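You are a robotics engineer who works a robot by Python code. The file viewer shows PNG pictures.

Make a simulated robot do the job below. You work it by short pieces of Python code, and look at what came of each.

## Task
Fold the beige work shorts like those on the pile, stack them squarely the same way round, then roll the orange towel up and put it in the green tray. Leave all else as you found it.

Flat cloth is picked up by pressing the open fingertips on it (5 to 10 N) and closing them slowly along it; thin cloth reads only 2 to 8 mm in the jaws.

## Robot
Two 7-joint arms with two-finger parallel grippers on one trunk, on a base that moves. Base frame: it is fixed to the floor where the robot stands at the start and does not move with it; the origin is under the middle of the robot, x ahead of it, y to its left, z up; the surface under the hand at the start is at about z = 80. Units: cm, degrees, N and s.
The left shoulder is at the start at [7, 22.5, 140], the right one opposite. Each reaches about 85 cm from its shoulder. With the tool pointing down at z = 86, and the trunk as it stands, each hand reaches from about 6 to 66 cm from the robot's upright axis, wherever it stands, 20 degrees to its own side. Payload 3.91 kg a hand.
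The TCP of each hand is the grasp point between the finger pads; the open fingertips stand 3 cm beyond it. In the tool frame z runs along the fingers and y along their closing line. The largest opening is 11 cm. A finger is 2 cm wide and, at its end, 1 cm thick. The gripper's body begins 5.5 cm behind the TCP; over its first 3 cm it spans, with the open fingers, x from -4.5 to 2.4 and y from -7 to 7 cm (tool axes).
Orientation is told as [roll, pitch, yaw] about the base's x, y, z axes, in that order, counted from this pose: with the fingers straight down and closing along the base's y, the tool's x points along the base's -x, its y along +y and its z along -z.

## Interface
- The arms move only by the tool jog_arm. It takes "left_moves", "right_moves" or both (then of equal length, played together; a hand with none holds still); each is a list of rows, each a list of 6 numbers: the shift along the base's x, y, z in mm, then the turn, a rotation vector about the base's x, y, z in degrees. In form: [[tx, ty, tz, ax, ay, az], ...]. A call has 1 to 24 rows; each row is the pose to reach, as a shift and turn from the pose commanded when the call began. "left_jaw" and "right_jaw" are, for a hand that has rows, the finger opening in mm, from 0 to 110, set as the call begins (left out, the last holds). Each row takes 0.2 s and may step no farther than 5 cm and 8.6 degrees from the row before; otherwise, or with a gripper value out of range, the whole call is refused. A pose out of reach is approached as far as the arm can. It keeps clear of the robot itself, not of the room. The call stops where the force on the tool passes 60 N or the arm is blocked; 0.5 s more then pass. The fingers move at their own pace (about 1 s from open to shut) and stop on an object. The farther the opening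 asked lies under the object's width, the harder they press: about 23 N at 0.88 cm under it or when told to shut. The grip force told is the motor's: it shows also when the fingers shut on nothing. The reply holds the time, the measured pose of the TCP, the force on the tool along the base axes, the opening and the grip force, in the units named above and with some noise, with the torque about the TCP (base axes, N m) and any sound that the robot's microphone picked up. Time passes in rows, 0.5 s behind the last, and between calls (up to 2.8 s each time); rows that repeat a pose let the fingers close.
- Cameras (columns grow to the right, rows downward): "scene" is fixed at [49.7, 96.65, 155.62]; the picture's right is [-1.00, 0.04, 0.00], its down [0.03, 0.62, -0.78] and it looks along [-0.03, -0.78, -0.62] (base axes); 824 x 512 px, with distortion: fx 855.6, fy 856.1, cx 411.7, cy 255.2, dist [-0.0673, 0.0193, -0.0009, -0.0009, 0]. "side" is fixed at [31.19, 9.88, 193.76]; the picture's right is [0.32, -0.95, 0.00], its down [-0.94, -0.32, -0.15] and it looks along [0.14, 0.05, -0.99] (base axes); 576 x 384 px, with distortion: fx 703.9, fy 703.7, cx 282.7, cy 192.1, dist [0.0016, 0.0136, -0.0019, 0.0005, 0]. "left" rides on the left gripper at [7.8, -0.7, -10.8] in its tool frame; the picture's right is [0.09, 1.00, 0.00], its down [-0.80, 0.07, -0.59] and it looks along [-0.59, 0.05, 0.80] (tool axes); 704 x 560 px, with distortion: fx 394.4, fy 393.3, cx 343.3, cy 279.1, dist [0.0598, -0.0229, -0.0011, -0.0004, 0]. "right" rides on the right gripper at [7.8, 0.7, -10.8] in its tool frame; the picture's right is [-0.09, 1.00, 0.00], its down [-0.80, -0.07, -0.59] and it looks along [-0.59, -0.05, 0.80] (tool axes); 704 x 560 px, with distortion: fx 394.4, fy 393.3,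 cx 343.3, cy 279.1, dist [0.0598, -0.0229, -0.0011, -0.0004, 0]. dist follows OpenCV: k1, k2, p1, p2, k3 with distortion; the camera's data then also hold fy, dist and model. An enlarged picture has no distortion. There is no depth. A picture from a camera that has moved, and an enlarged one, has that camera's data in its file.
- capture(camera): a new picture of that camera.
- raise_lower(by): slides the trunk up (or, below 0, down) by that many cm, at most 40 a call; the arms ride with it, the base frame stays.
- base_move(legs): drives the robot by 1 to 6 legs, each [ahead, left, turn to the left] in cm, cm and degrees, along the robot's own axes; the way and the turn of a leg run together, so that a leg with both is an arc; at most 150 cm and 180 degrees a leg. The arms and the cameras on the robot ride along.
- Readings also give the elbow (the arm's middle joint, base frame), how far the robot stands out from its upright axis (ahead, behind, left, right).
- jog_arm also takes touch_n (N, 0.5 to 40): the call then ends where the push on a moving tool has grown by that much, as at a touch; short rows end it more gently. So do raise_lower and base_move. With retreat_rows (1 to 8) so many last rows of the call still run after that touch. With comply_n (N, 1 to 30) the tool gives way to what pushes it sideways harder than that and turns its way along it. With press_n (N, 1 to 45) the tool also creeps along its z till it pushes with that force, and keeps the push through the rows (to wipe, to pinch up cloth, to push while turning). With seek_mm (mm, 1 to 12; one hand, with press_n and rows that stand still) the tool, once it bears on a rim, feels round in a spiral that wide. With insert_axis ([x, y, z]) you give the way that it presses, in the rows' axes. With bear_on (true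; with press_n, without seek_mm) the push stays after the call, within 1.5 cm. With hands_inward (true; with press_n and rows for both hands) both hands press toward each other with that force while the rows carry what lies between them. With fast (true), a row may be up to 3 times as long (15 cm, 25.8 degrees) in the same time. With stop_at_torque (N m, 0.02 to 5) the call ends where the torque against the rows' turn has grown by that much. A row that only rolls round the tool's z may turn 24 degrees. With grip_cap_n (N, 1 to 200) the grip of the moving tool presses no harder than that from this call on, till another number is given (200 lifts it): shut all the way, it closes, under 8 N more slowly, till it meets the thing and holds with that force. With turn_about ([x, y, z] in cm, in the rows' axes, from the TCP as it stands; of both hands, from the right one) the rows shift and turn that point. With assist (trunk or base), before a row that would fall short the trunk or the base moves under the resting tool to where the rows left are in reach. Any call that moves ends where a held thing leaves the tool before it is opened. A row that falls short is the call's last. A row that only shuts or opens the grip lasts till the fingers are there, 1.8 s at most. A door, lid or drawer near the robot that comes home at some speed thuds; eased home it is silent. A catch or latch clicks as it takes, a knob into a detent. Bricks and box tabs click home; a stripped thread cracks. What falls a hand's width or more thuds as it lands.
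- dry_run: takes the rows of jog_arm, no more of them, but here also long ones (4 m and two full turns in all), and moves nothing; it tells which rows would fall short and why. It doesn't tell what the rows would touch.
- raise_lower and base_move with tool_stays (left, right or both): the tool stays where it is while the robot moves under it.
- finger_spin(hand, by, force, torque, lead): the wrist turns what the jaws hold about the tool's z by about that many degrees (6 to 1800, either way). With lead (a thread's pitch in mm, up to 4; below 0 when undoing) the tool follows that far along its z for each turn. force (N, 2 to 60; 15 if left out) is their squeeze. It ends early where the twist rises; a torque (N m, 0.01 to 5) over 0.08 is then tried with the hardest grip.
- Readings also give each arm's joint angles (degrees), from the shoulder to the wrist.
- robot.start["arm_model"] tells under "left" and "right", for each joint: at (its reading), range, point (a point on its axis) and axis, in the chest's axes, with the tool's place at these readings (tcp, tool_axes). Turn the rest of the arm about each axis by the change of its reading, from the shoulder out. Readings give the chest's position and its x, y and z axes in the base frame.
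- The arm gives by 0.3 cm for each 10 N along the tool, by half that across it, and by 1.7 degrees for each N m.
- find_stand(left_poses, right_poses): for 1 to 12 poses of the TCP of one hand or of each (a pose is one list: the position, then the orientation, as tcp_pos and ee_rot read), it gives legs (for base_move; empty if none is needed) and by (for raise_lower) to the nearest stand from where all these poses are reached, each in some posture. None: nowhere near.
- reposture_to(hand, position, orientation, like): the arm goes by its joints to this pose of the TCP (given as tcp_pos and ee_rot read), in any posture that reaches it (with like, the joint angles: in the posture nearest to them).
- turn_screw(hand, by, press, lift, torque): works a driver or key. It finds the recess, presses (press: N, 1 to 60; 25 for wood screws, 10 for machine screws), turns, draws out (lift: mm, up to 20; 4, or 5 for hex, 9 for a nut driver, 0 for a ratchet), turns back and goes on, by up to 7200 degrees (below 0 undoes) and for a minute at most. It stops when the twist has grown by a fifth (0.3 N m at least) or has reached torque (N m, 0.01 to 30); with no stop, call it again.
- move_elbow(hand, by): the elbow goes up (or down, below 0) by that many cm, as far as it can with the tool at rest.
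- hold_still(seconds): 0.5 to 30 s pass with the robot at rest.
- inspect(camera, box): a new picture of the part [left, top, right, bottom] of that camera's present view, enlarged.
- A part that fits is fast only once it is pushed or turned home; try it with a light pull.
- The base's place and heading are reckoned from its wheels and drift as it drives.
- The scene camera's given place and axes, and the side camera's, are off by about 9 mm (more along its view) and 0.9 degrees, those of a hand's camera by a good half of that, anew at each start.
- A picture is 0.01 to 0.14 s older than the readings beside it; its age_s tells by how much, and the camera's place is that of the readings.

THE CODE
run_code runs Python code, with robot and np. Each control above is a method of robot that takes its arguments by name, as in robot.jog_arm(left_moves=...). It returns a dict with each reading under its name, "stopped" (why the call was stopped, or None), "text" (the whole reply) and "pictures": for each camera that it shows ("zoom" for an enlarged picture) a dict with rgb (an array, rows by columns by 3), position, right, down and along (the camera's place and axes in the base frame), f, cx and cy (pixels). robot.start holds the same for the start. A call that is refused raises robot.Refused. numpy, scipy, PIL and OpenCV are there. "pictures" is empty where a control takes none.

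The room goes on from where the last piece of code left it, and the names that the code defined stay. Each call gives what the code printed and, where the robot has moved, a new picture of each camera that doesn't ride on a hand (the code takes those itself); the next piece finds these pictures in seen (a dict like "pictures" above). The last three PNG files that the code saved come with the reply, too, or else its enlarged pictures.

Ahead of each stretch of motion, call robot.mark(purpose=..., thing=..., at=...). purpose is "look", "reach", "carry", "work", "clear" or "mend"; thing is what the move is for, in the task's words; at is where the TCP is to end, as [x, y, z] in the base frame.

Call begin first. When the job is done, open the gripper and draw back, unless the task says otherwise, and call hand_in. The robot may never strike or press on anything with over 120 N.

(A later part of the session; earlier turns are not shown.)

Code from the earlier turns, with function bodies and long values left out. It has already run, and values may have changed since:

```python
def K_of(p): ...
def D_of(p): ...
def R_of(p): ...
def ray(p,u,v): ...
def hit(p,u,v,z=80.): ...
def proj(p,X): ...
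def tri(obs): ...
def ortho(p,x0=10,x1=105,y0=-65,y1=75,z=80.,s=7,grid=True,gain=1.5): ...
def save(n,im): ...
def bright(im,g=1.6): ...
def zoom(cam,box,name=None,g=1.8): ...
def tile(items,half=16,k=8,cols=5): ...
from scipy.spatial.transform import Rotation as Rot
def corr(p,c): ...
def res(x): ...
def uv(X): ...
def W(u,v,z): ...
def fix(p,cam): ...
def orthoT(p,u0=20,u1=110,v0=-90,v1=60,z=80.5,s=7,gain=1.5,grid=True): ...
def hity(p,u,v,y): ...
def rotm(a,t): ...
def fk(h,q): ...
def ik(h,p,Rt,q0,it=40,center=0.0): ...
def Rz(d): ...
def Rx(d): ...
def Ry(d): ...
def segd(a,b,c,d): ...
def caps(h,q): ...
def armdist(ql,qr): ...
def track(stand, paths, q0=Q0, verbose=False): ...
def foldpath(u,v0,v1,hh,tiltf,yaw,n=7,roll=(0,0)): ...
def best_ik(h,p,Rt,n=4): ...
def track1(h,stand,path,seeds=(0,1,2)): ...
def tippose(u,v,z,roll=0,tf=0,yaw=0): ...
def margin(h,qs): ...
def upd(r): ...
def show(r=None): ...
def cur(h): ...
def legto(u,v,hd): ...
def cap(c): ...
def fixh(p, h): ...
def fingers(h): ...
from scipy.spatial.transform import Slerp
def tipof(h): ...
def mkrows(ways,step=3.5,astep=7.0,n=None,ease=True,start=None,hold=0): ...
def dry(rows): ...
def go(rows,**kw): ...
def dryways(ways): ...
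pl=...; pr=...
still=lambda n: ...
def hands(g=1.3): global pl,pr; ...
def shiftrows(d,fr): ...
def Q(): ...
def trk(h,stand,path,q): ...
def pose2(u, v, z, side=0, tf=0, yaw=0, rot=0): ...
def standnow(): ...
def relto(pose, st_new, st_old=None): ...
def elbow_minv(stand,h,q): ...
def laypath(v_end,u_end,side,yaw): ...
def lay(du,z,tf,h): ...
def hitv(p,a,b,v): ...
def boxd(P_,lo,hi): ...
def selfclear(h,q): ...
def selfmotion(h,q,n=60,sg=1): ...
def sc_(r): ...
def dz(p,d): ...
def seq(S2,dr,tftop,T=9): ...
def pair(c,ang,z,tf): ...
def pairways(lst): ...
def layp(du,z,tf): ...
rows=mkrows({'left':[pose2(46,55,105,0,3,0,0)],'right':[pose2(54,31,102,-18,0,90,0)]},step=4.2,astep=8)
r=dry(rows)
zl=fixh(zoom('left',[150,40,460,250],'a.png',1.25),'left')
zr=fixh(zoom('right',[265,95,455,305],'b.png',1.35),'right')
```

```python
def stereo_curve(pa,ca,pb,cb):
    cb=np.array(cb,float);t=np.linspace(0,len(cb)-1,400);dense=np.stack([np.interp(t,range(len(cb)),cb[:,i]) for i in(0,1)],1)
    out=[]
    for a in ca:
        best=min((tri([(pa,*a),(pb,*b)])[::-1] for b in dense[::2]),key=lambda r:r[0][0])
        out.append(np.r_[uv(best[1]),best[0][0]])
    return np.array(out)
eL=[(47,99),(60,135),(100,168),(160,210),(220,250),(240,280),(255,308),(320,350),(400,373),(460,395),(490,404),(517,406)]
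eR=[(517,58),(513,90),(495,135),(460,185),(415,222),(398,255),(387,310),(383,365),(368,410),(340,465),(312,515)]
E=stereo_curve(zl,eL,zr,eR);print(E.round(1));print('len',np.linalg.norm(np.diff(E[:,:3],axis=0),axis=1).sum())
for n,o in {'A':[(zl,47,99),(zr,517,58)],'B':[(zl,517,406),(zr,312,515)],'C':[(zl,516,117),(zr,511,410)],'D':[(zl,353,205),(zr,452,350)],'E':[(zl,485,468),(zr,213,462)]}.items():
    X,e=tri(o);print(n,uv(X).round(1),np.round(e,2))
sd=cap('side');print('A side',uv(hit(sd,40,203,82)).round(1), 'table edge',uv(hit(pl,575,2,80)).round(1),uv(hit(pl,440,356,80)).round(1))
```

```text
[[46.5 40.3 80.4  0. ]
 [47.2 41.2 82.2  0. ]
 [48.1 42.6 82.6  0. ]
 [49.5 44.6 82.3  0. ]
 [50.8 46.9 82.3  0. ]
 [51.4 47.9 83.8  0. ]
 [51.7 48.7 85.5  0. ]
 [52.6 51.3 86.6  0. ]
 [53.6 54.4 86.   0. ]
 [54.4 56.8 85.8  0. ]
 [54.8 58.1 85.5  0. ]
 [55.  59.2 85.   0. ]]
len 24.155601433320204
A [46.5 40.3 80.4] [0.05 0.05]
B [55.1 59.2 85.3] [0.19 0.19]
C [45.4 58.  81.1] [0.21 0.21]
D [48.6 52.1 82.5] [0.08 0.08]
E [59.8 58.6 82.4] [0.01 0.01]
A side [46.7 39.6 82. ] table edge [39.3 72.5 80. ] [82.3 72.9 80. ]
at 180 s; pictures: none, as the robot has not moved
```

```python
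print(stereo_curve(zl,[(513,140),(508,200),(500,280),(492,340),(486,395)],zr,[(511,410),(480,440),(440,462),(400,484),(365,491),(330,492)]).round(1))
print(stereo_curve(zl,[(517,410),(505,432),(497,452),(485,468)],zr,[(312,515),(290,507),(265,499),(240,487),(213,462),(203,430)]).round(1))
def aim(tipc,tf,rot,yaw=-90,side=0,back=0):
    p,Rt=pose2(*tipc,side,tf,yaw,rot);return (p-back*Rt[:,2],Rt)
edge=np.array([54.45,57.2,85.7]);Rt=pose2(0,0,0,0,48,-90,-12)[1]
tipc=edge+2.4*Rt[:,2]+0.2*Rt[:,1];print(tipc,Rt[:,1])
dryways({'left':[aim(tipc,48,-12,back=7),aim(tipc,48,-12)]})
```

```text
[[45.9 57.9 81.5  0. ]
 [47.6 57.9 83.1  0. ]
 [50.1 57.9 84.5  0. ]
 [52.2 57.8 85.3  0. ]
 [54.4 57.8 85.3  0.1]]
[[55.2 59.2 85.4  0.1]
 [56.2 58.9 85.1  0. ]
 [57.6 58.8 84.5  0. ]
 [59.7 58.6 82.5  0. ]]
[56.32547449 56.80135559 84.24271551] [ 0.6545085  -0.13912008  0.74314483]
DRY every row is in reach
at 180 s; pictures: scene, side
```

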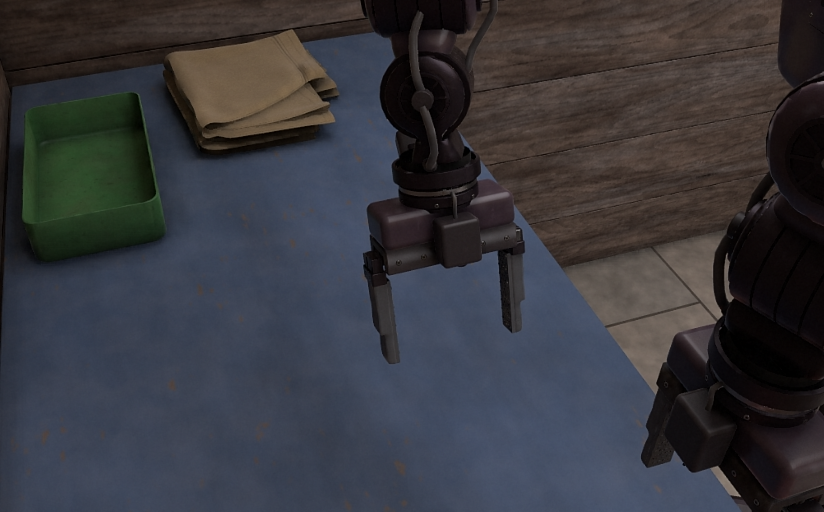

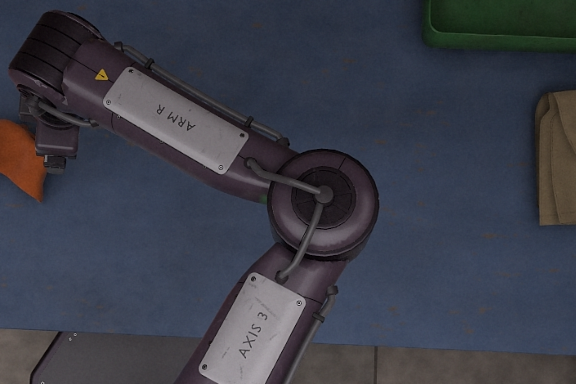

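```python
robot.mark(purpose='reach',thing='orange towel',at=list(W(*aim(tipc,48,-12)[0])))
rows=mkrows({'left':[aim(tipc+[-1,0,6],36,-9,yaw=-65,back=9),aim(tipc,48,-12,back=4.6)]},step=3.5,astep=7.5)
r=dry(rows)
if 'every row' in r['text']:
    go(rows,left_jaw=32);hands(1.2)
    zoom('right',[265,150,455,320],'b.png',1.35)
```

```text
DRY 17 every row is in reach
t 184.1 stopped: None | base uv [ 6.2 33.3] hd -0.1 chest z 135.47
  left tip [53.02 57.44 87.23] dir [ 0.73 -0.16 -0.67] y [ 0.65 -0.14  0.74] w 3.24 F [-0.2  0.7  0.6] q [60, 66, -123, 110, 24, -34, -11] elb [ 25.  83. 128.]
  right tip [ 53.96  31.21 101.99] dir [-0.    0.31 -0.95] y [-1.  0.  0.] w 10.05 F [-0.2 -0.1 -1.1] q [84, 31, -92, 96, -70, 2, 64] elb [ 40.  -3. 133.]
   ["left joints allow a turn about the tool's z of: [170.0, -190.0]"]
at 184 s; pictures: scene, side, l.png, r.png, b.png
```

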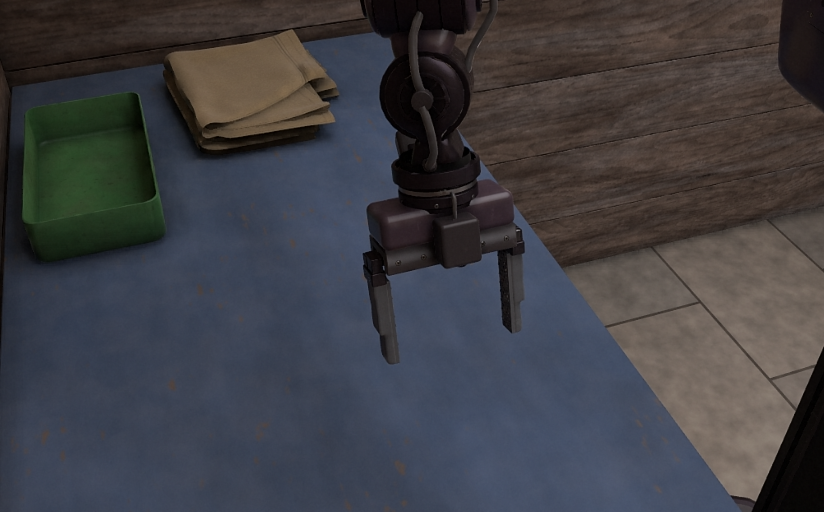

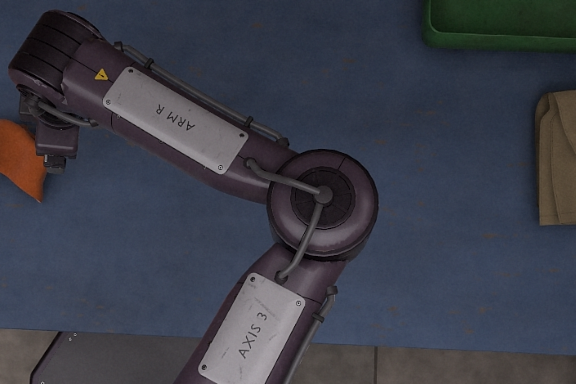

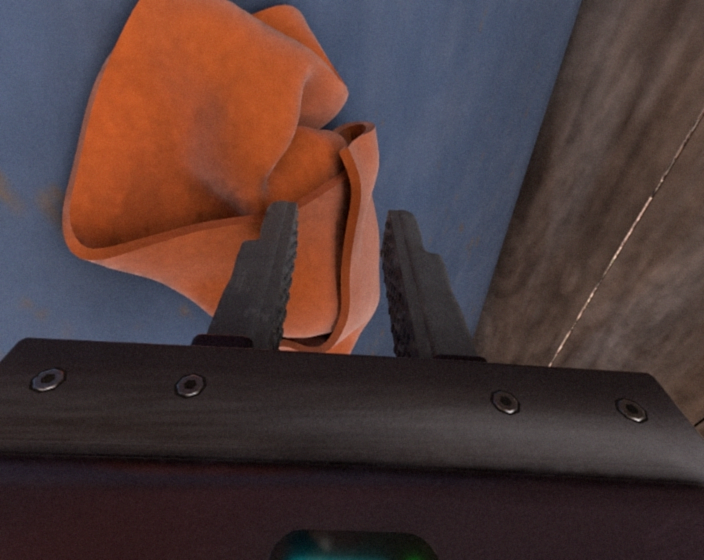

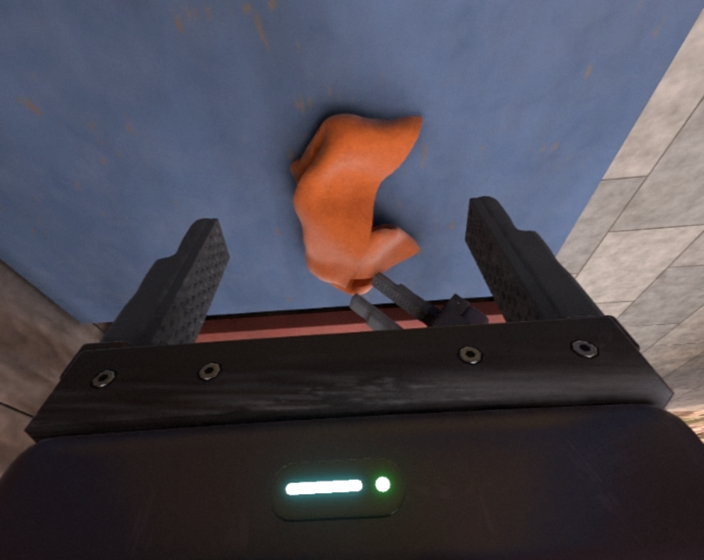

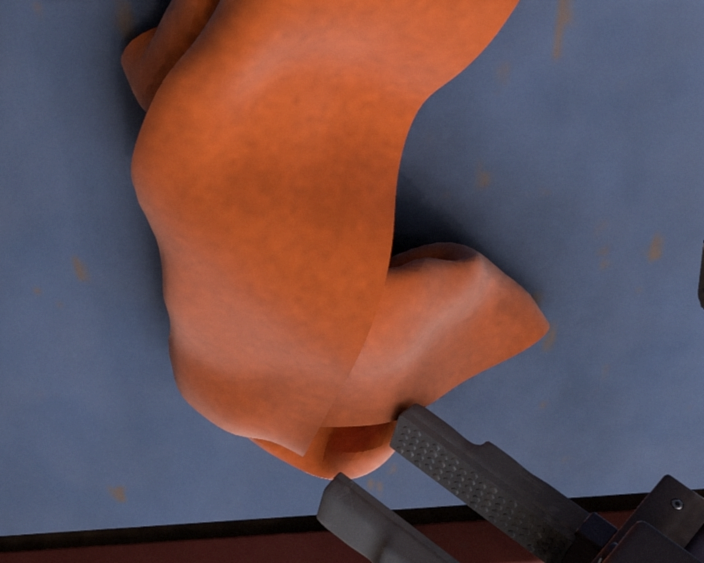

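```python
rows=mkrows({'left':[aim(tipc,48,-12,back=-0.2)]},step=1.0)
go(rows);hands(1.2)
zoom('right',[265,150,455,320],'b.png',1.35)
```

```text
t 185.9 stopped: None | base uv [ 6.2 33.3] hd -0.1 chest z 135.48
  left tip [56.41 56.78 84.19] dir [ 0.73 -0.16 -0.67] y [ 0.65 -0.14  0.74] w 3.22 F [-1.9  0.3  3.9] q [58, 58, -120, 100, 21, -32, -6] elb [ 27.  80. 125.]
  right tip [ 53.93  31.19 102.  ] dir [-0.    0.31 -0.95] y [-1. -0.  0.] w 10.05 F [-0.4 -0.2 -1.1] q [84, 31, -92, 96, -70, 2, 64] elb [ 40.  -3. 133.]
   ["left joints allow a turn about the tool's z of: [180.0, -270.0]"]
at 186 s; pictures: scene, side, l.png, r.png, b.png
```

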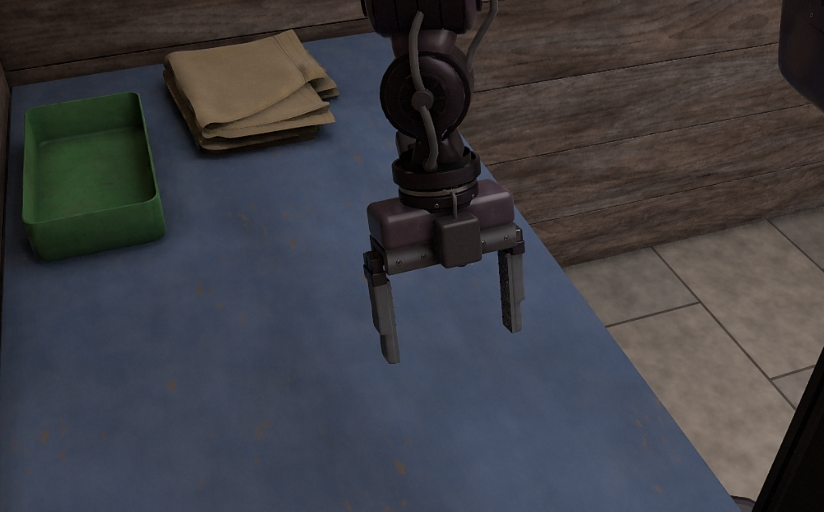

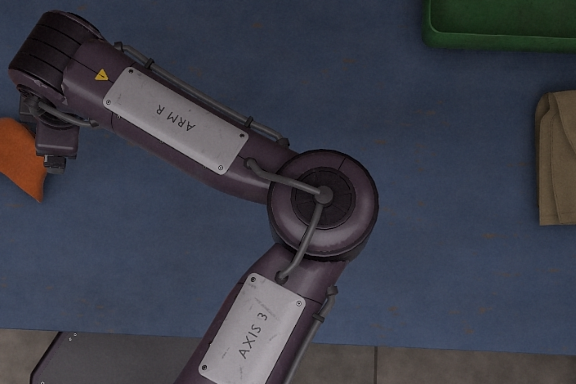

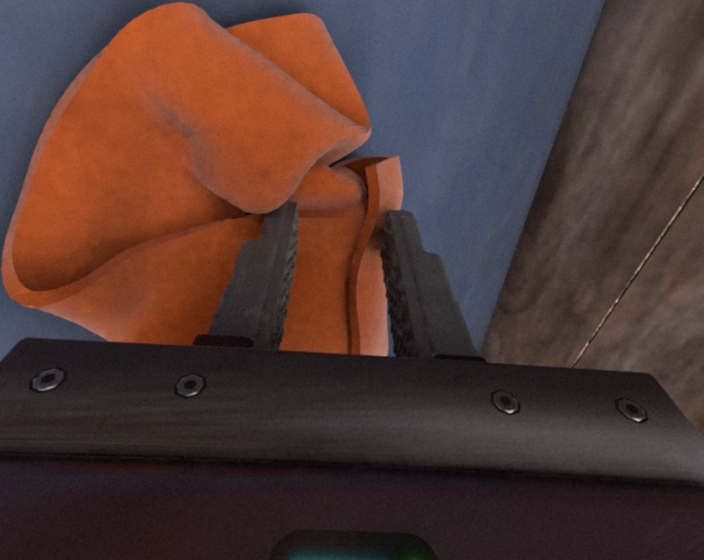

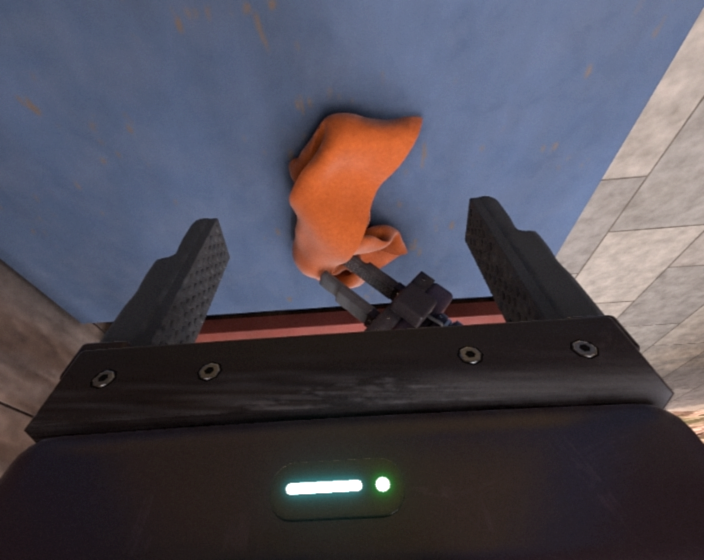

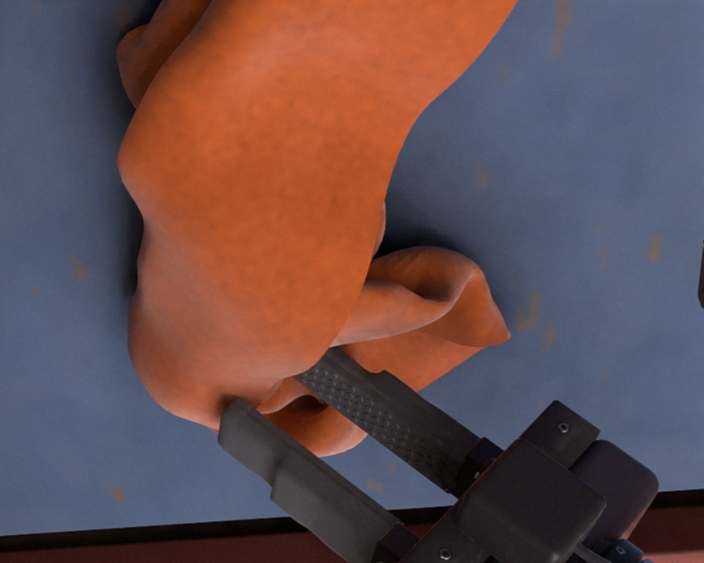

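```python
p,Rt=cur('left')
rows=mkrows({'left':[(p+0.8*Rt[:,1],Rt),(p+0.9*Rt[:,1]+1.2*Rt[:,2],Rt)]},n=3,ease=False)
go(rows)
r=upd(robot.jog_arm(left_moves=still(1),left_jaw=0));show(r);hands(1.2)
zoom('right',[265,150,455,320],'b.png',1.35)
```

```text
t 187.0 stopped: None | base uv [ 6.2 33.3] hd -0.1 chest z 135.48
  left tip [57.96 56.44 84.11] dir [ 0.73 -0.16 -0.67] y [ 0.65 -0.14  0.74] w 3.22 F [-2.   0.6  1.7] q [58, 56, -119, 98, 19, -31, -4] elb [ 28.  80. 125.]
  right tip [ 53.93  31.19 102.01] dir [-0.    0.31 -0.95] y [-1. -0.  0.] w 10.05 F [-0.4 -0.2 -1.2] q [84, 31, -92, 96, -70, 2, 64] elb [ 40.  -3. 133.]
   ["left joints allow a turn about the tool's z of: [180.0, -270.0]"]
t 192.1 stopped: None | base uv [ 6.2 33.3] hd -0.1 chest z 135.47
  left tip [57.95 56.43 84.03] dir [ 0.73 -0.16 -0.67] y [ 0.66 -0.14  0.74] w 0.69 F [ 0.1 -0.4  1.6] q [58, 56, -118, 98, 19, -31, -4] elb [ 28.  80. 125.]
  right tip [ 53.94  31.19 102.  ] dir [-0.    0.31 -0.95] y [-1. -0.  0.] w 10.05 F [-0.2 -0.1 -1.2] q [84, 31, -92, 96, -70, 2, 64] elb [ 40.  -3. 133.]
   ["left joints allow a turn about the tool's z of: [180.0, -270.0]"]
at 192 s; pictures: scene, side, l.png, r.png, b.png
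```

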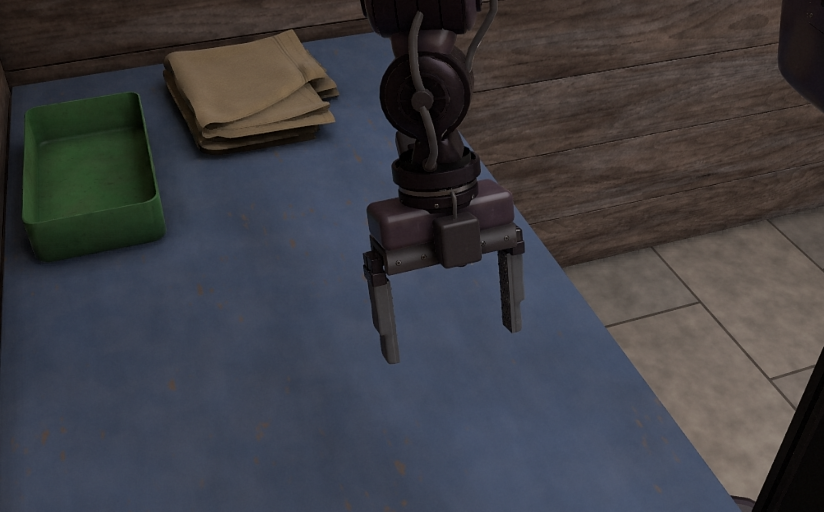

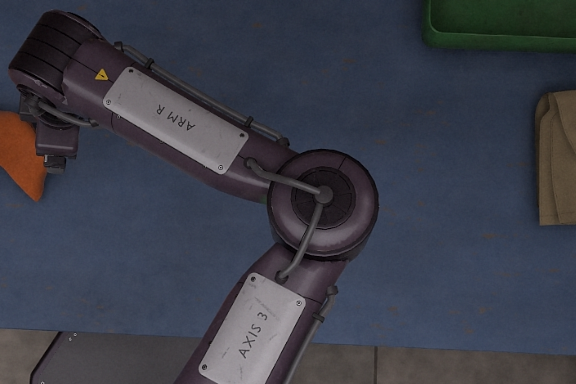

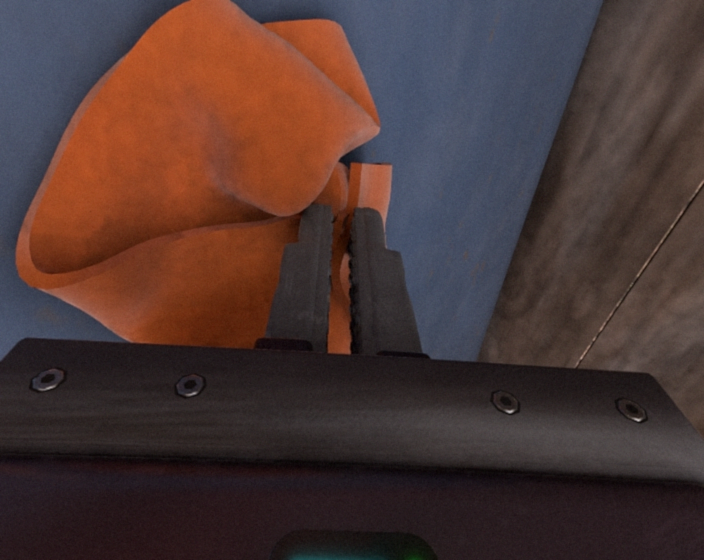

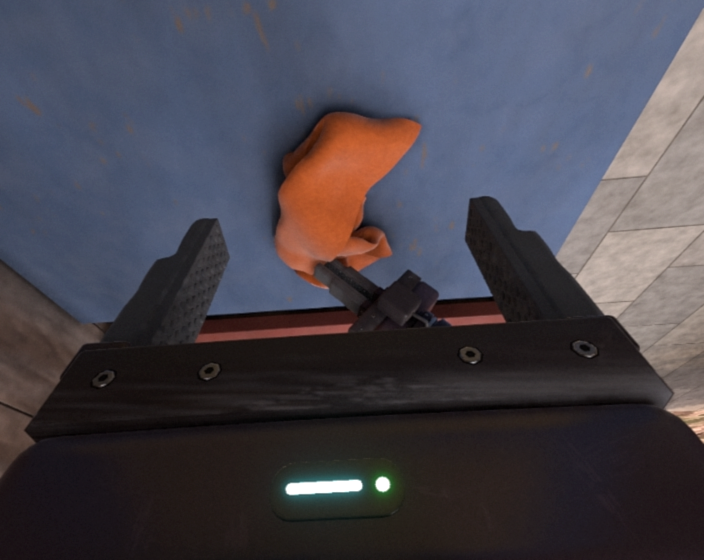

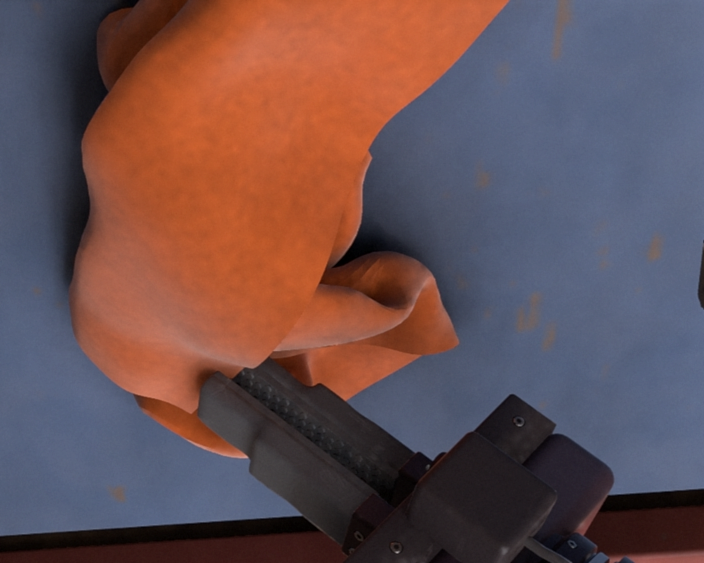

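```python
robot.mark(purpose='work',thing='orange towel',at=list(W(55,40,122)))
rows=mkrows({'left':[pose2(57,55,94,0,35,-90,-8)]},step=2.5)
go(rows);hands(1.2)
zoom('right',[230,130,470,340],'b.png',1.35)
```

```text
t 193.9 stopped: None | base uv [ 6.2 33.3] hd -0.1 chest z 135.55
  left tip [57.03 55.08 94.01] dir [ 0.57 -0.08 -0.82] y [ 0.81 -0.12  0.58] w 0.46 F [-0.2 -0.  -0.9] q [72, 64, -105, 115, -29, -39, 22] elb [ 27.  82. 130.]
  right tip [ 53.95  31.21 101.99] dir [-0.    0.31 -0.95] y [-1. -0.  0.] w 10.05 F [-1.   0.4 -1.1] q [84, 31, -92, 96, -70, 2, 64] elb [ 40.  -3. 133.]
   ["left joints allow a turn about the tool's z of: [210.0, -160.0]"]
at 194 s; pictures: scene, side, l.png, r.png, b.png
```

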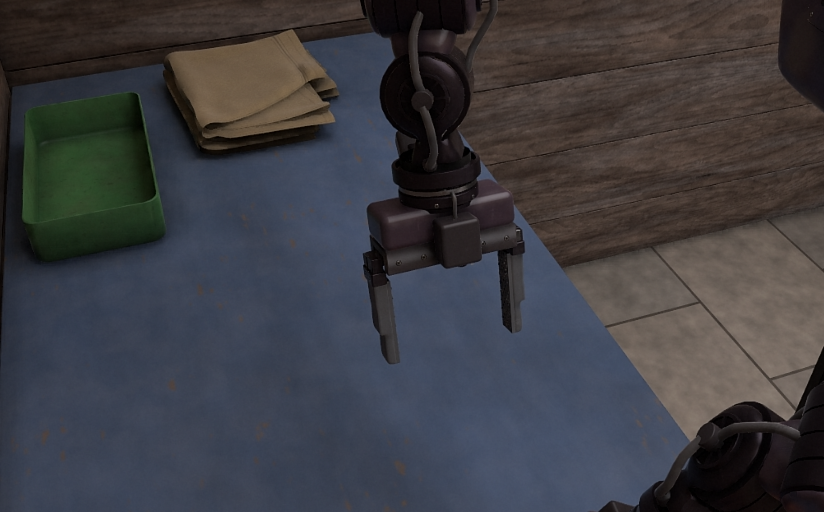

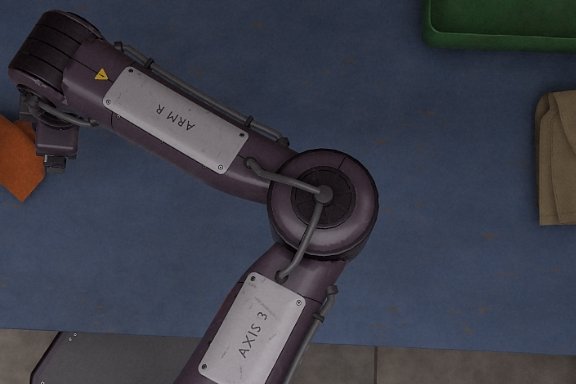

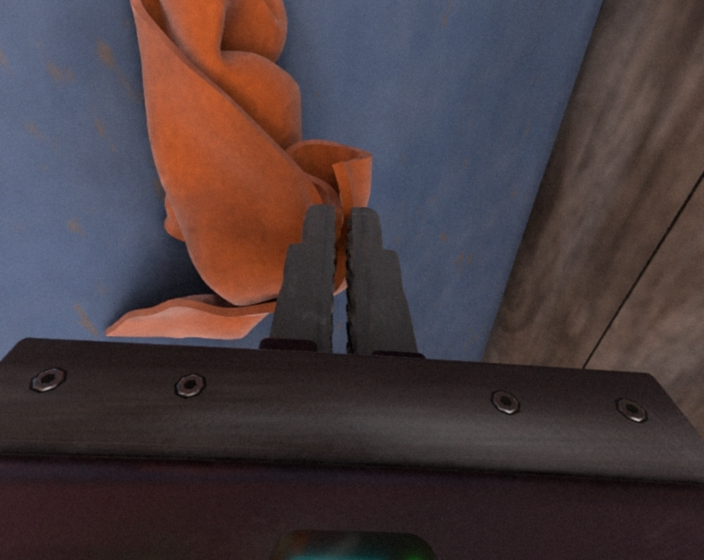

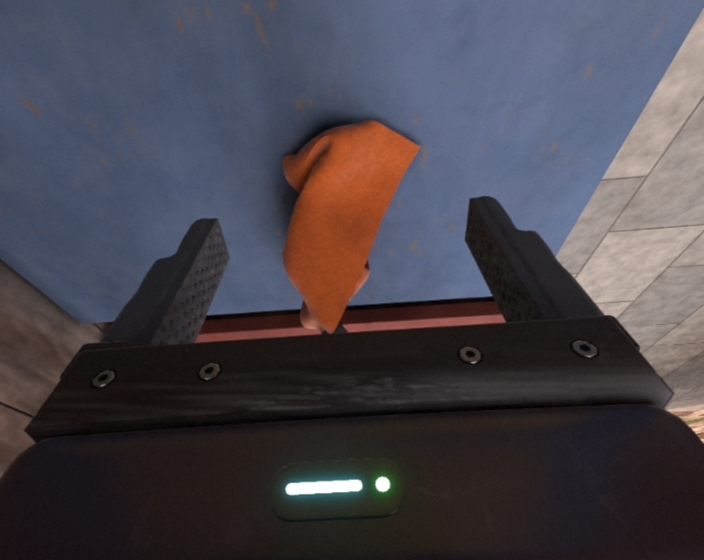

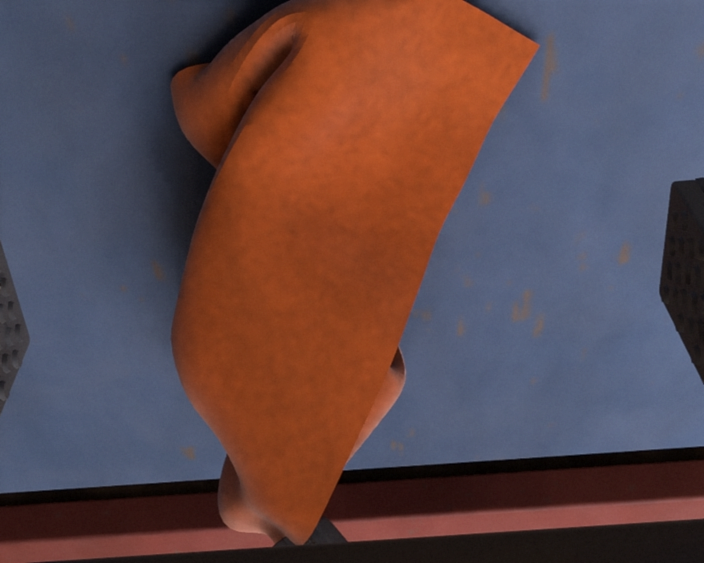

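```python
zoom('left',[250,110,430,300],'a.png',1.5)
zl=fixh(zoom('left',[80,220,330,360],'c.png',1.4),'left')
sd=cap('side');zs=fix(zoom('side',[0,100,120,220],'b.png',1.8),'side')
X,e=tri([(pl,106,333),(pr,420,148)]);print(uv(X).round(1),e)
X,e=tri([(sd,22,203),(pr,420,148)]);print(uv(X).round(1),e)
print(uv(hit(pr,373,121,80.4)).round(1),uv(hit(sd,46,176,80.4)).round(1))
```

```text
[46.5 43.7 80.2] [0.10029187726583876, 0.10029187726583141]
[46.7 42.6 81.7] [0.036462342781655416, 0.03646234278164709]
[51.  40.2 80.4] [51.4 39.6 80.4]
at 194 s; pictures: a.png, c.png, b.png
```

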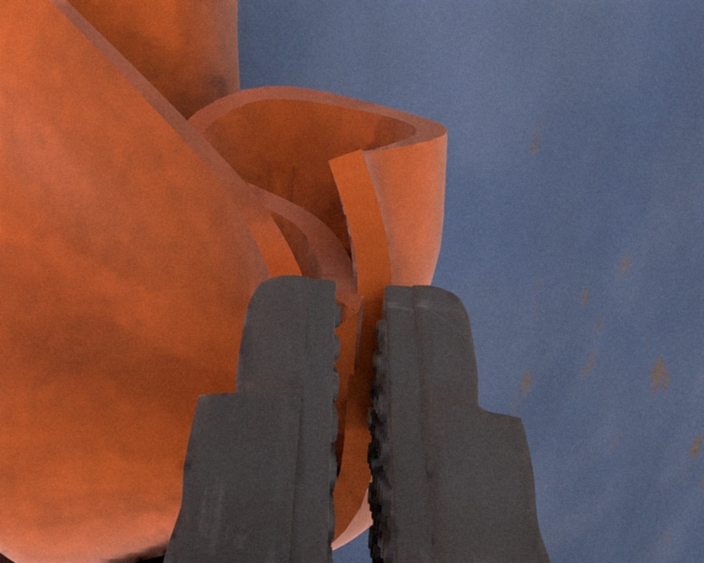

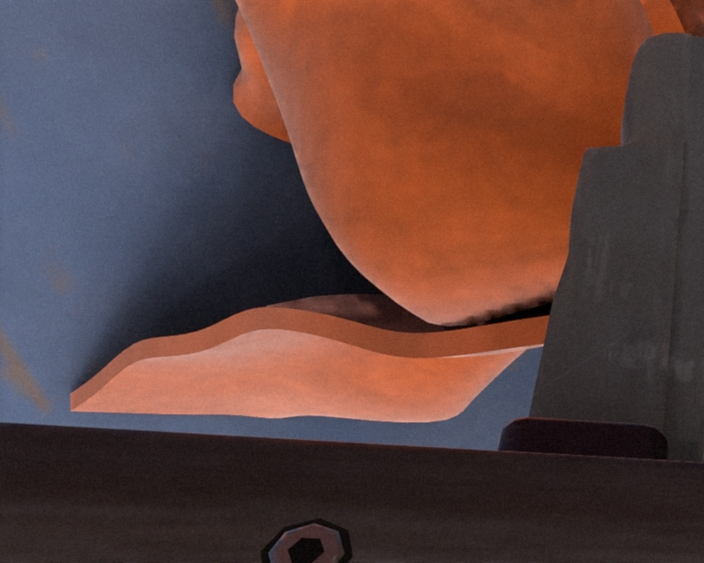

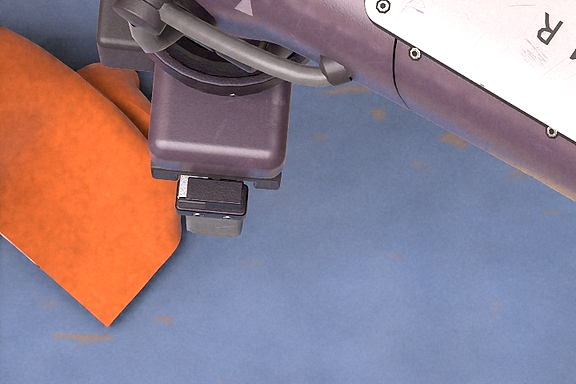

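```python
rows=mkrows({'left':[pose2(57,53,104,0,40,-90,-4),pose2(57,48,114,0,48,-90,0)],'right':[pose2(52,24,99,-24,4,90,0),pose2(50,18,94,-32,8,90,0)]},step=3.2)
r=dry(rows)
if 'every row' in r['text']:
    go(rows,right_jaw=50)
    r=upd(robot.raise_lower(by=8.5));show(r)
    r=upd(robot.base_move(legs=[legto(6.2,6,0)]));show(r)
    hands(1.2)
```

```text
DRY 9 every row is in reach
t 197.2 stopped: None | base uv [ 6.2 33.3] hd -0.1 chest z 135.54
  left tip [ 56.94  47.94 114.  ] dir [ 0.74 -0.   -0.67] y [0.67 0.   0.74] w 0.46 F [ 0.4 -0.5 -0.2] q [95, 48, -94, 132, -81, -45, 81] elb [ 35.  77. 137.]
  right tip [50.11 17.89 93.96] dir [ 0.12  0.53 -0.84] y [-0.99  0.   -0.14] w 4.97 F [ 0.   0.8 -1.3] q [67, 65, -95, 108, -42, 4, 35] elb [ 26. -15. 130.]
   ["left joints allow a turn about the tool's z of: [270.0, -90.0]", "right joints allow a turn about the tool's z of: [140.0, -220.0]"]
t 199.1 stopped: None | base uv [ 6.2 33.3] hd -0.1 chest z 143.94
  left tip [ 56.93  47.95 122.41] dir [ 0.74 -0.   -0.67] y [0.67 0.   0.74] w 0.46 F [-0.7 -1.4  0.3] q [96, 48, -94, 132, -81, -45, 81] elb [ 35.  77. 146.]
  right tip [ 50.06  17.91 102.41] dir [ 0.12  0.53 -0.84] y [-0.99  0.   -0.14] w 4.97 F [ 0.9 -1.2 -1.3] q [69, 65, -97, 109, -42, 4, 36] elb [ 27. -15. 138.]
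t 202.1 stopped: None | base uv [6.5 5.6] hd -0.1 chest z 143.94
  left tip [ 57.01  19.76 122.48] dir [ 0.74 -0.   -0.67] y [0.67 0.   0.74] w 0.46 F [-0.6 -0.3 -1.8] q [96, 48, -94, 132, -81, -45, 82] elb [ 35.  49. 146.]
  right tip [ 50.04 -10.23 102.46] dir [ 0.12  0.53 -0.84] y [-0.99  0.01 -0.14] w 4.97 F [-0.2 -0.6 -0.2] q [69, 65, -97, 109, -42, 4, 36] elb [ 26. -43. 138.]
at 203 s; pictures: scene, side, l.png, r.png
```

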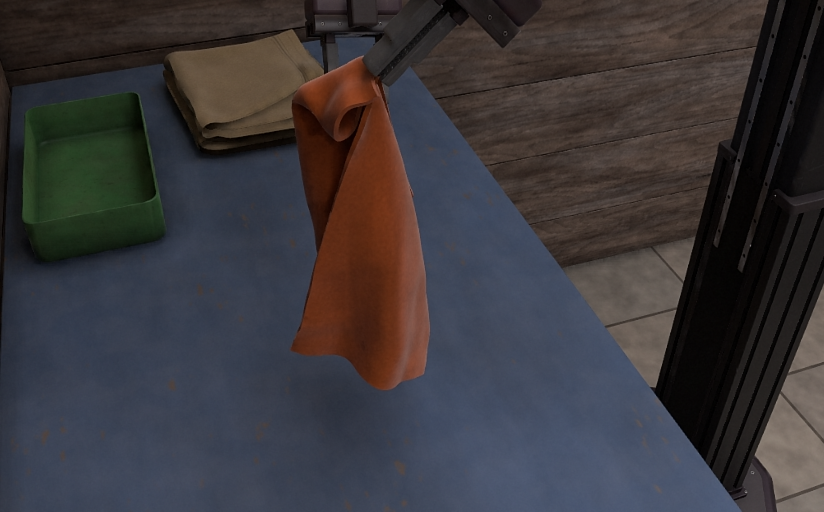

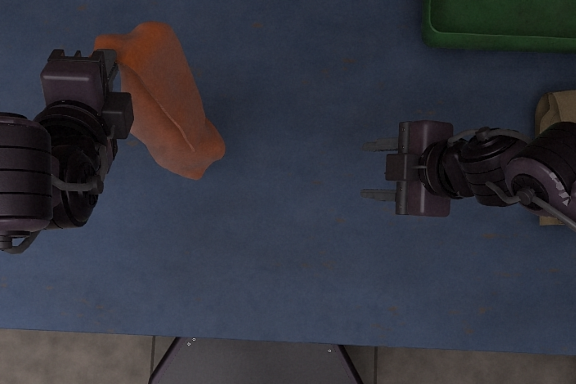

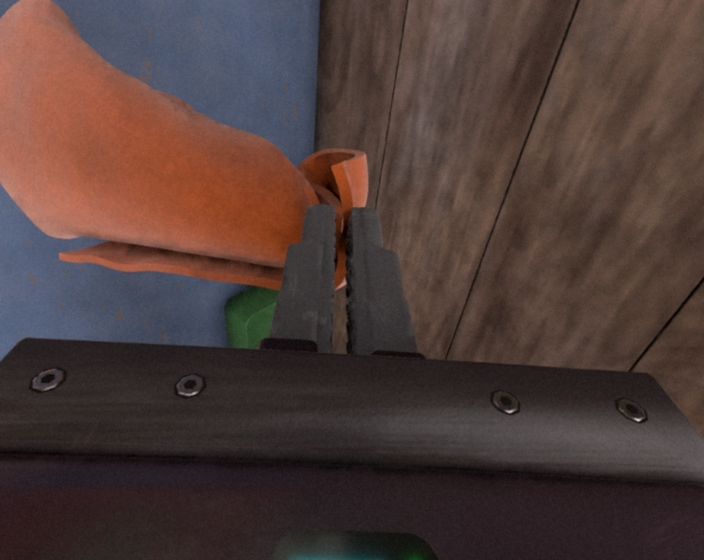

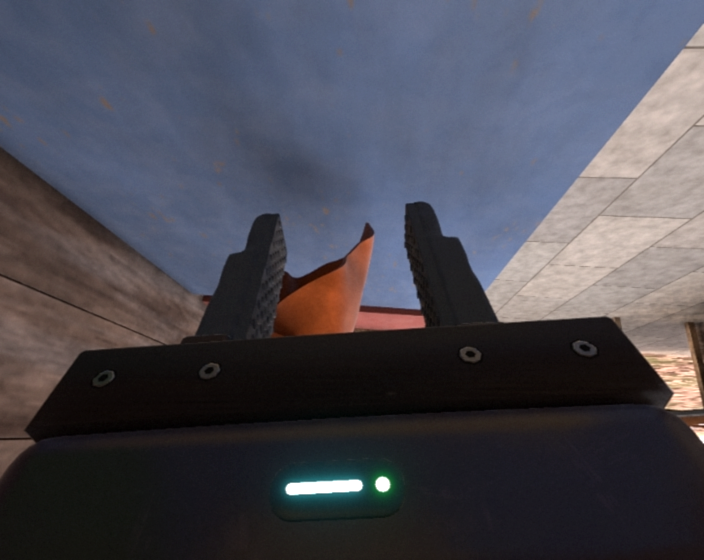

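```python
zs=fix(zoom('side',[90,10,270,190],'a.png',2.0),'side')
zq=fix(zoom('scene',[270,40,470,400],'b.png',2.0),'scene')
zl=fixh(zoom('left',[30,180,330,330],'c.png',1.3),'left')
sc=cap('scene');sd=cap('side')
print(proj(sd,fingers('right')),proj(sc,fingers('left')))
for d in(15,20,25,30): 
    X=np.array(pl['position'])+ray(pl,60,256)*(d+13);print(uv(X).round(1),proj(zs,X).round(),proj(zq,X).round(),proj(pr,X).round())
```

```text
[[365.89953307 193.54371179]
 [367.76582286 148.42729951]] [[373.25249342  68.73317945]
 [385.21639601  79.06081484]]
[ 50.6  13.9 107.4] [[288. 303.]] [[491. 195.]] [[350. 398.]]
[ 51.4  11.3 103.1] [[339. 307.]] [[469. 227.]] [[344. 347.]]
[52.1  8.8 98.9] [[385. 311.]] [[449. 257.]] [[338. 294.]]
[52.9  6.3 94.6] [[428. 314.]] [[430. 283.]] [[332. 239.]]
at 209 s; pictures: a.png, b.png, c.png
```

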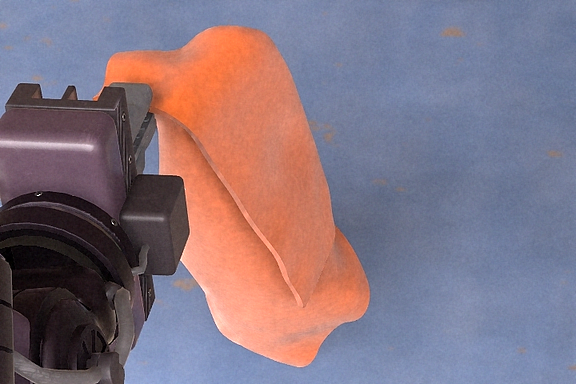

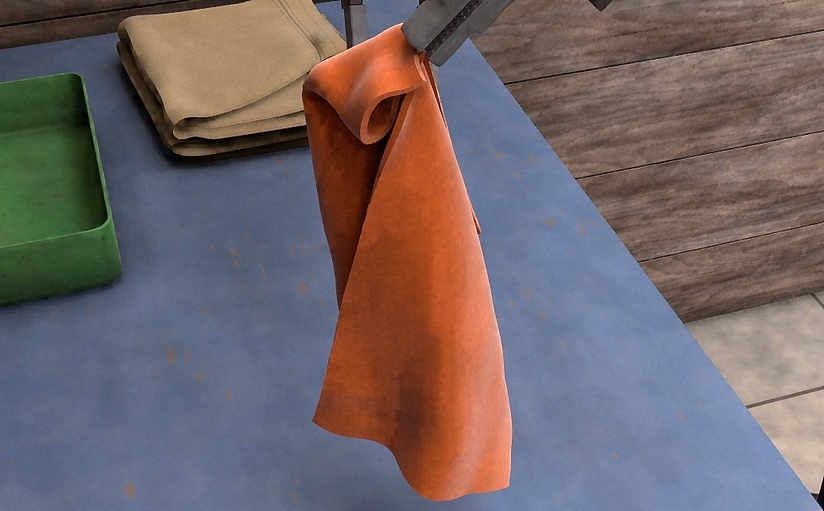

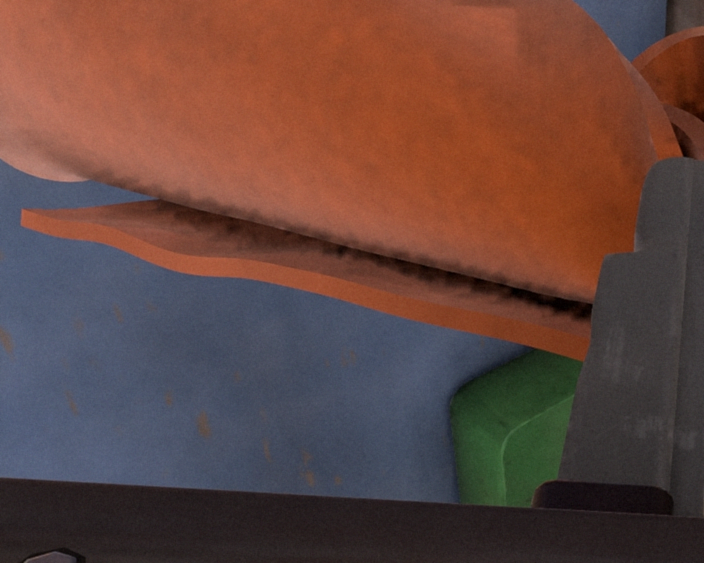

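```python
for o in([(zs,303,305),(zq,479,232)],[(zs,303,305),(zl,22,216)],[(zs,303,305),(zq,479,232),(zl,22,216)]):
    X,e=tri(o);print(uv(X).round(1),np.round(e,2))
E=stereo_curve(zl,[(22,217),(100,236),(180,265),(280,280),(400,307),(500,330),(585,348)],zs,[(303,305),(288,278),(276,255),(250,222),(222,185),(200,148),(183,126),(155,112)]);print(E.round(1))
print(stereo_curve(zl,[(22,211),(90,206),(155,201)],zs,[(303,305),(316,280),(330,255),(335,235),(330,195)]).round(1))
print(stereo_curve(zl,[(0,160),(20,174),(60,182),(88,180)],zs,[(305,366),(318,352),(328,333),(345,324),(362,316),(369,298),(360,265),(337,230)]).round(1))
for n,o in {'lowcorner':[(zq,508,487),(pr,368,223)],'lowcorner2':[(zq,313,421),(pl,40,0)]}.items():
    X,e=tri(o);print(n,uv(X).round(1),np.round(e,2))
zoom('side',[150,90,240,190],'a.png',2.2)
zoom('right',[260,200,420,340],'b.png',1.6)
```

```text
[ 51.3  13.4 104.1] [0.07 0.07]
[ 51.2  13.6 103. ] [0.23 0.23]
[ 51.1  13.6 103.8] [0.16 0.37 0.51]
[[ 51.2  13.6 103.    0.2]
 [ 52.   13.9 105.6   0. ]
 [ 52.7  14.2 108.8   0. ]
 [ 53.7  15.1 112.1   0. ]
 [ 54.6  16.  115.8   0. ]
 [ 55.2  16.5 118.3   0. ]
 [ 55.8  16.8 120.2   0. ]]
[[ 51.3  13.6 102.8   0.2]
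 [ 52.7  13.1 102.5   0. ]
 [ 54.5  12.4 101.9   0. ]]
[[52.4 11.3 94.1  0. ]
 [52.8 10.7 94.3  0. ]
 [53.7 10.3 94.8  0. ]
 [54.4 10.5 95.5  0. ]]
lowcorner [51.  20.5 84.8] [0.39 0.39]
lowcorner2 [61.6 22.6 95.2] [4.86 4.86]
at 209 s; pictures: a.png, b.png
```

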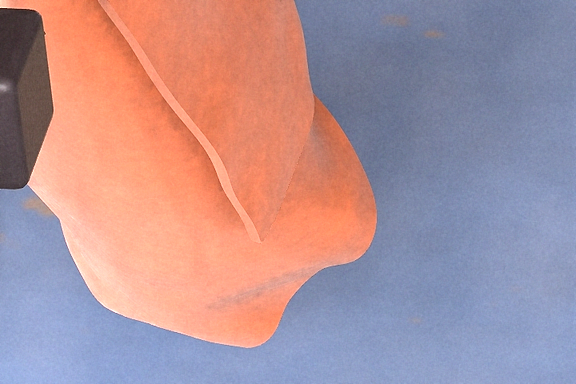

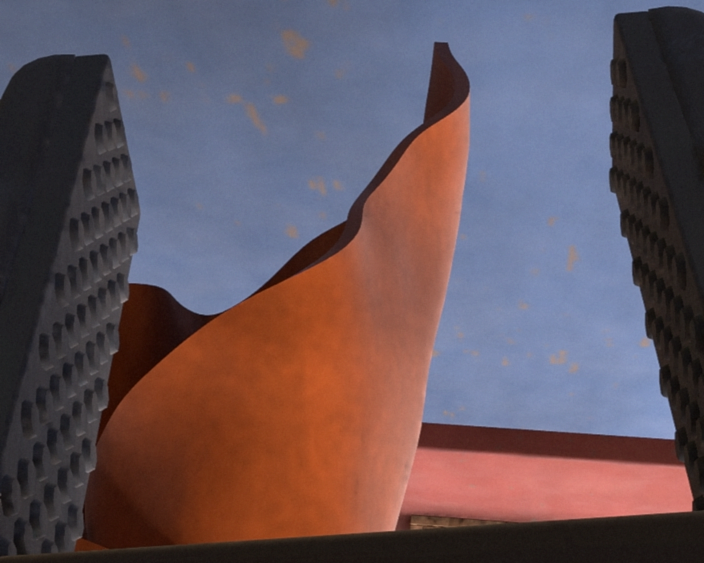

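```python
def frame(zdir,xhint):
    z=np.array(zdir,float);z/=np.linalg.norm(z);x=np.array(xhint,float);x-=z*(x@z);x/=np.linalg.norm(x)
    return np.array([x,np.cross(z,x),z]).T
def tp(tip,Rt): return (np.array(tip,float)-3*Rt[:,2],Rt)
G=np.array([57,19.8,122.5]);G2=np.array([57,5,122.5]);Rr_=Rz(10)
A2=G2+Rr_@(np.array([51.2,13.5,103.3])-G);e1=Rr_@np.array([0.9,-0.35,-0.25]);e2=Rr_@np.array([0.25,0.13,0.96])
RG=frame(e1,-e2);pre=tp(A2+2.0*e2-6.5*e1,RG);fin=tp(A2+2.0*e2+2.6*e1,RG)
p0,R0r=cur('right');mid=Slerp([0,1],Rot.from_matrix([R0r,RG]))([0.5]).as_matrix()[0]
rows=mkrows({'left':[pose2(57,14,122.5,0,48,-90,4),pose2(*G2,0,48,-90,10)],'right':[tp([45,-7,105],mid),pre]},step=2.5,astep=7)
r=dry(rows)
dryways({'left':[pose2(*G2,0,48,-90,10)]*2,'right':[pre,fin]})
```

```text
DRY 16 every row is in reach
DRY every row is in reach
at 209 s; pictures: scene, side
```

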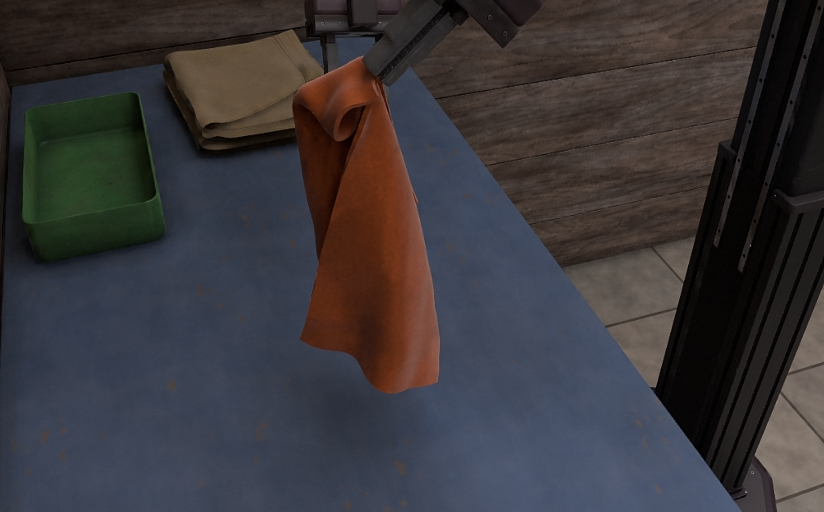

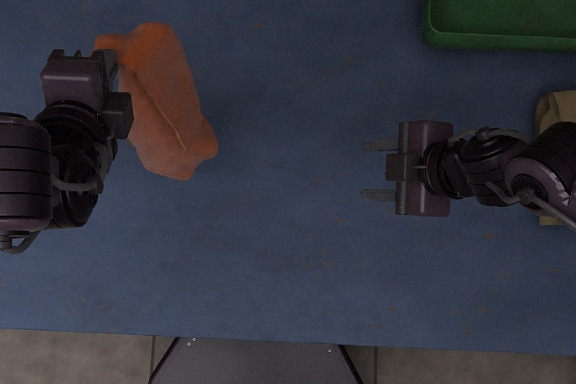

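```python
G2=np.array([57,5,116.8]);A2=G2+Rr_@(np.array([51.2,13.8,103.3])-G)
pre=tp(A2+2.0*e2-6.5*e1,RG);fin=tp(A2+2.0*e2+2.6*e1,RG)
rows=mkrows({'left':[pose2(57,14,122.3,0,48,-90,4),pose2(57,5.8,120.5,0,48,-90,9.5),pose2(*G2,0,48,-90,10)],'right':[tp([45,-7,104],mid),tp(pre[0]+3*e1+[-1.5,-1,1],RG),pre]},step=2.2,astep=7)
r=dry(rows)
if 'every row' in r['text']:
    robot.mark(purpose='reach',thing='orange towel',at=list(W(*fin[0])))
    go(rows,right_jaw=30);hands(1.3)
    zs=fix(zoom('side',[190,10,370,190],'a.png',2.0),'side')
```

```text
DRY 18 every row is in reach
t 214.1 stopped: None | base uv [6.5 5.6] hd -0.1 chest z 143.93
  left tip [ 56.98   5.27 116.79] dir [ 0.73  0.13 -0.67] y [0.66 0.11 0.74] w 0.46 F [-0.1 -1.4 -0.7] q [119, -10, -125, 109, -73, -24, 128] elb [ 39.  21. 157.]
  right tip [ 46.61  -0.24 101.2 ] dir [ 0.95 -0.19 -0.25] y [ 0.14  0.97 -0.21] w 2.97 F [-1.2 -2.4 -1.5] q [-9, 11, -70, 94, 80, -8, -3] elb [  9. -21. 114.]
   ["left joints allow a turn about the tool's z of: [60.0, -50.0]", "right joints allow a turn about the tool's z of: [190.0, -170.0]"]
at 215 s; pictures: scene, side, l.png, r.png, a.png
```

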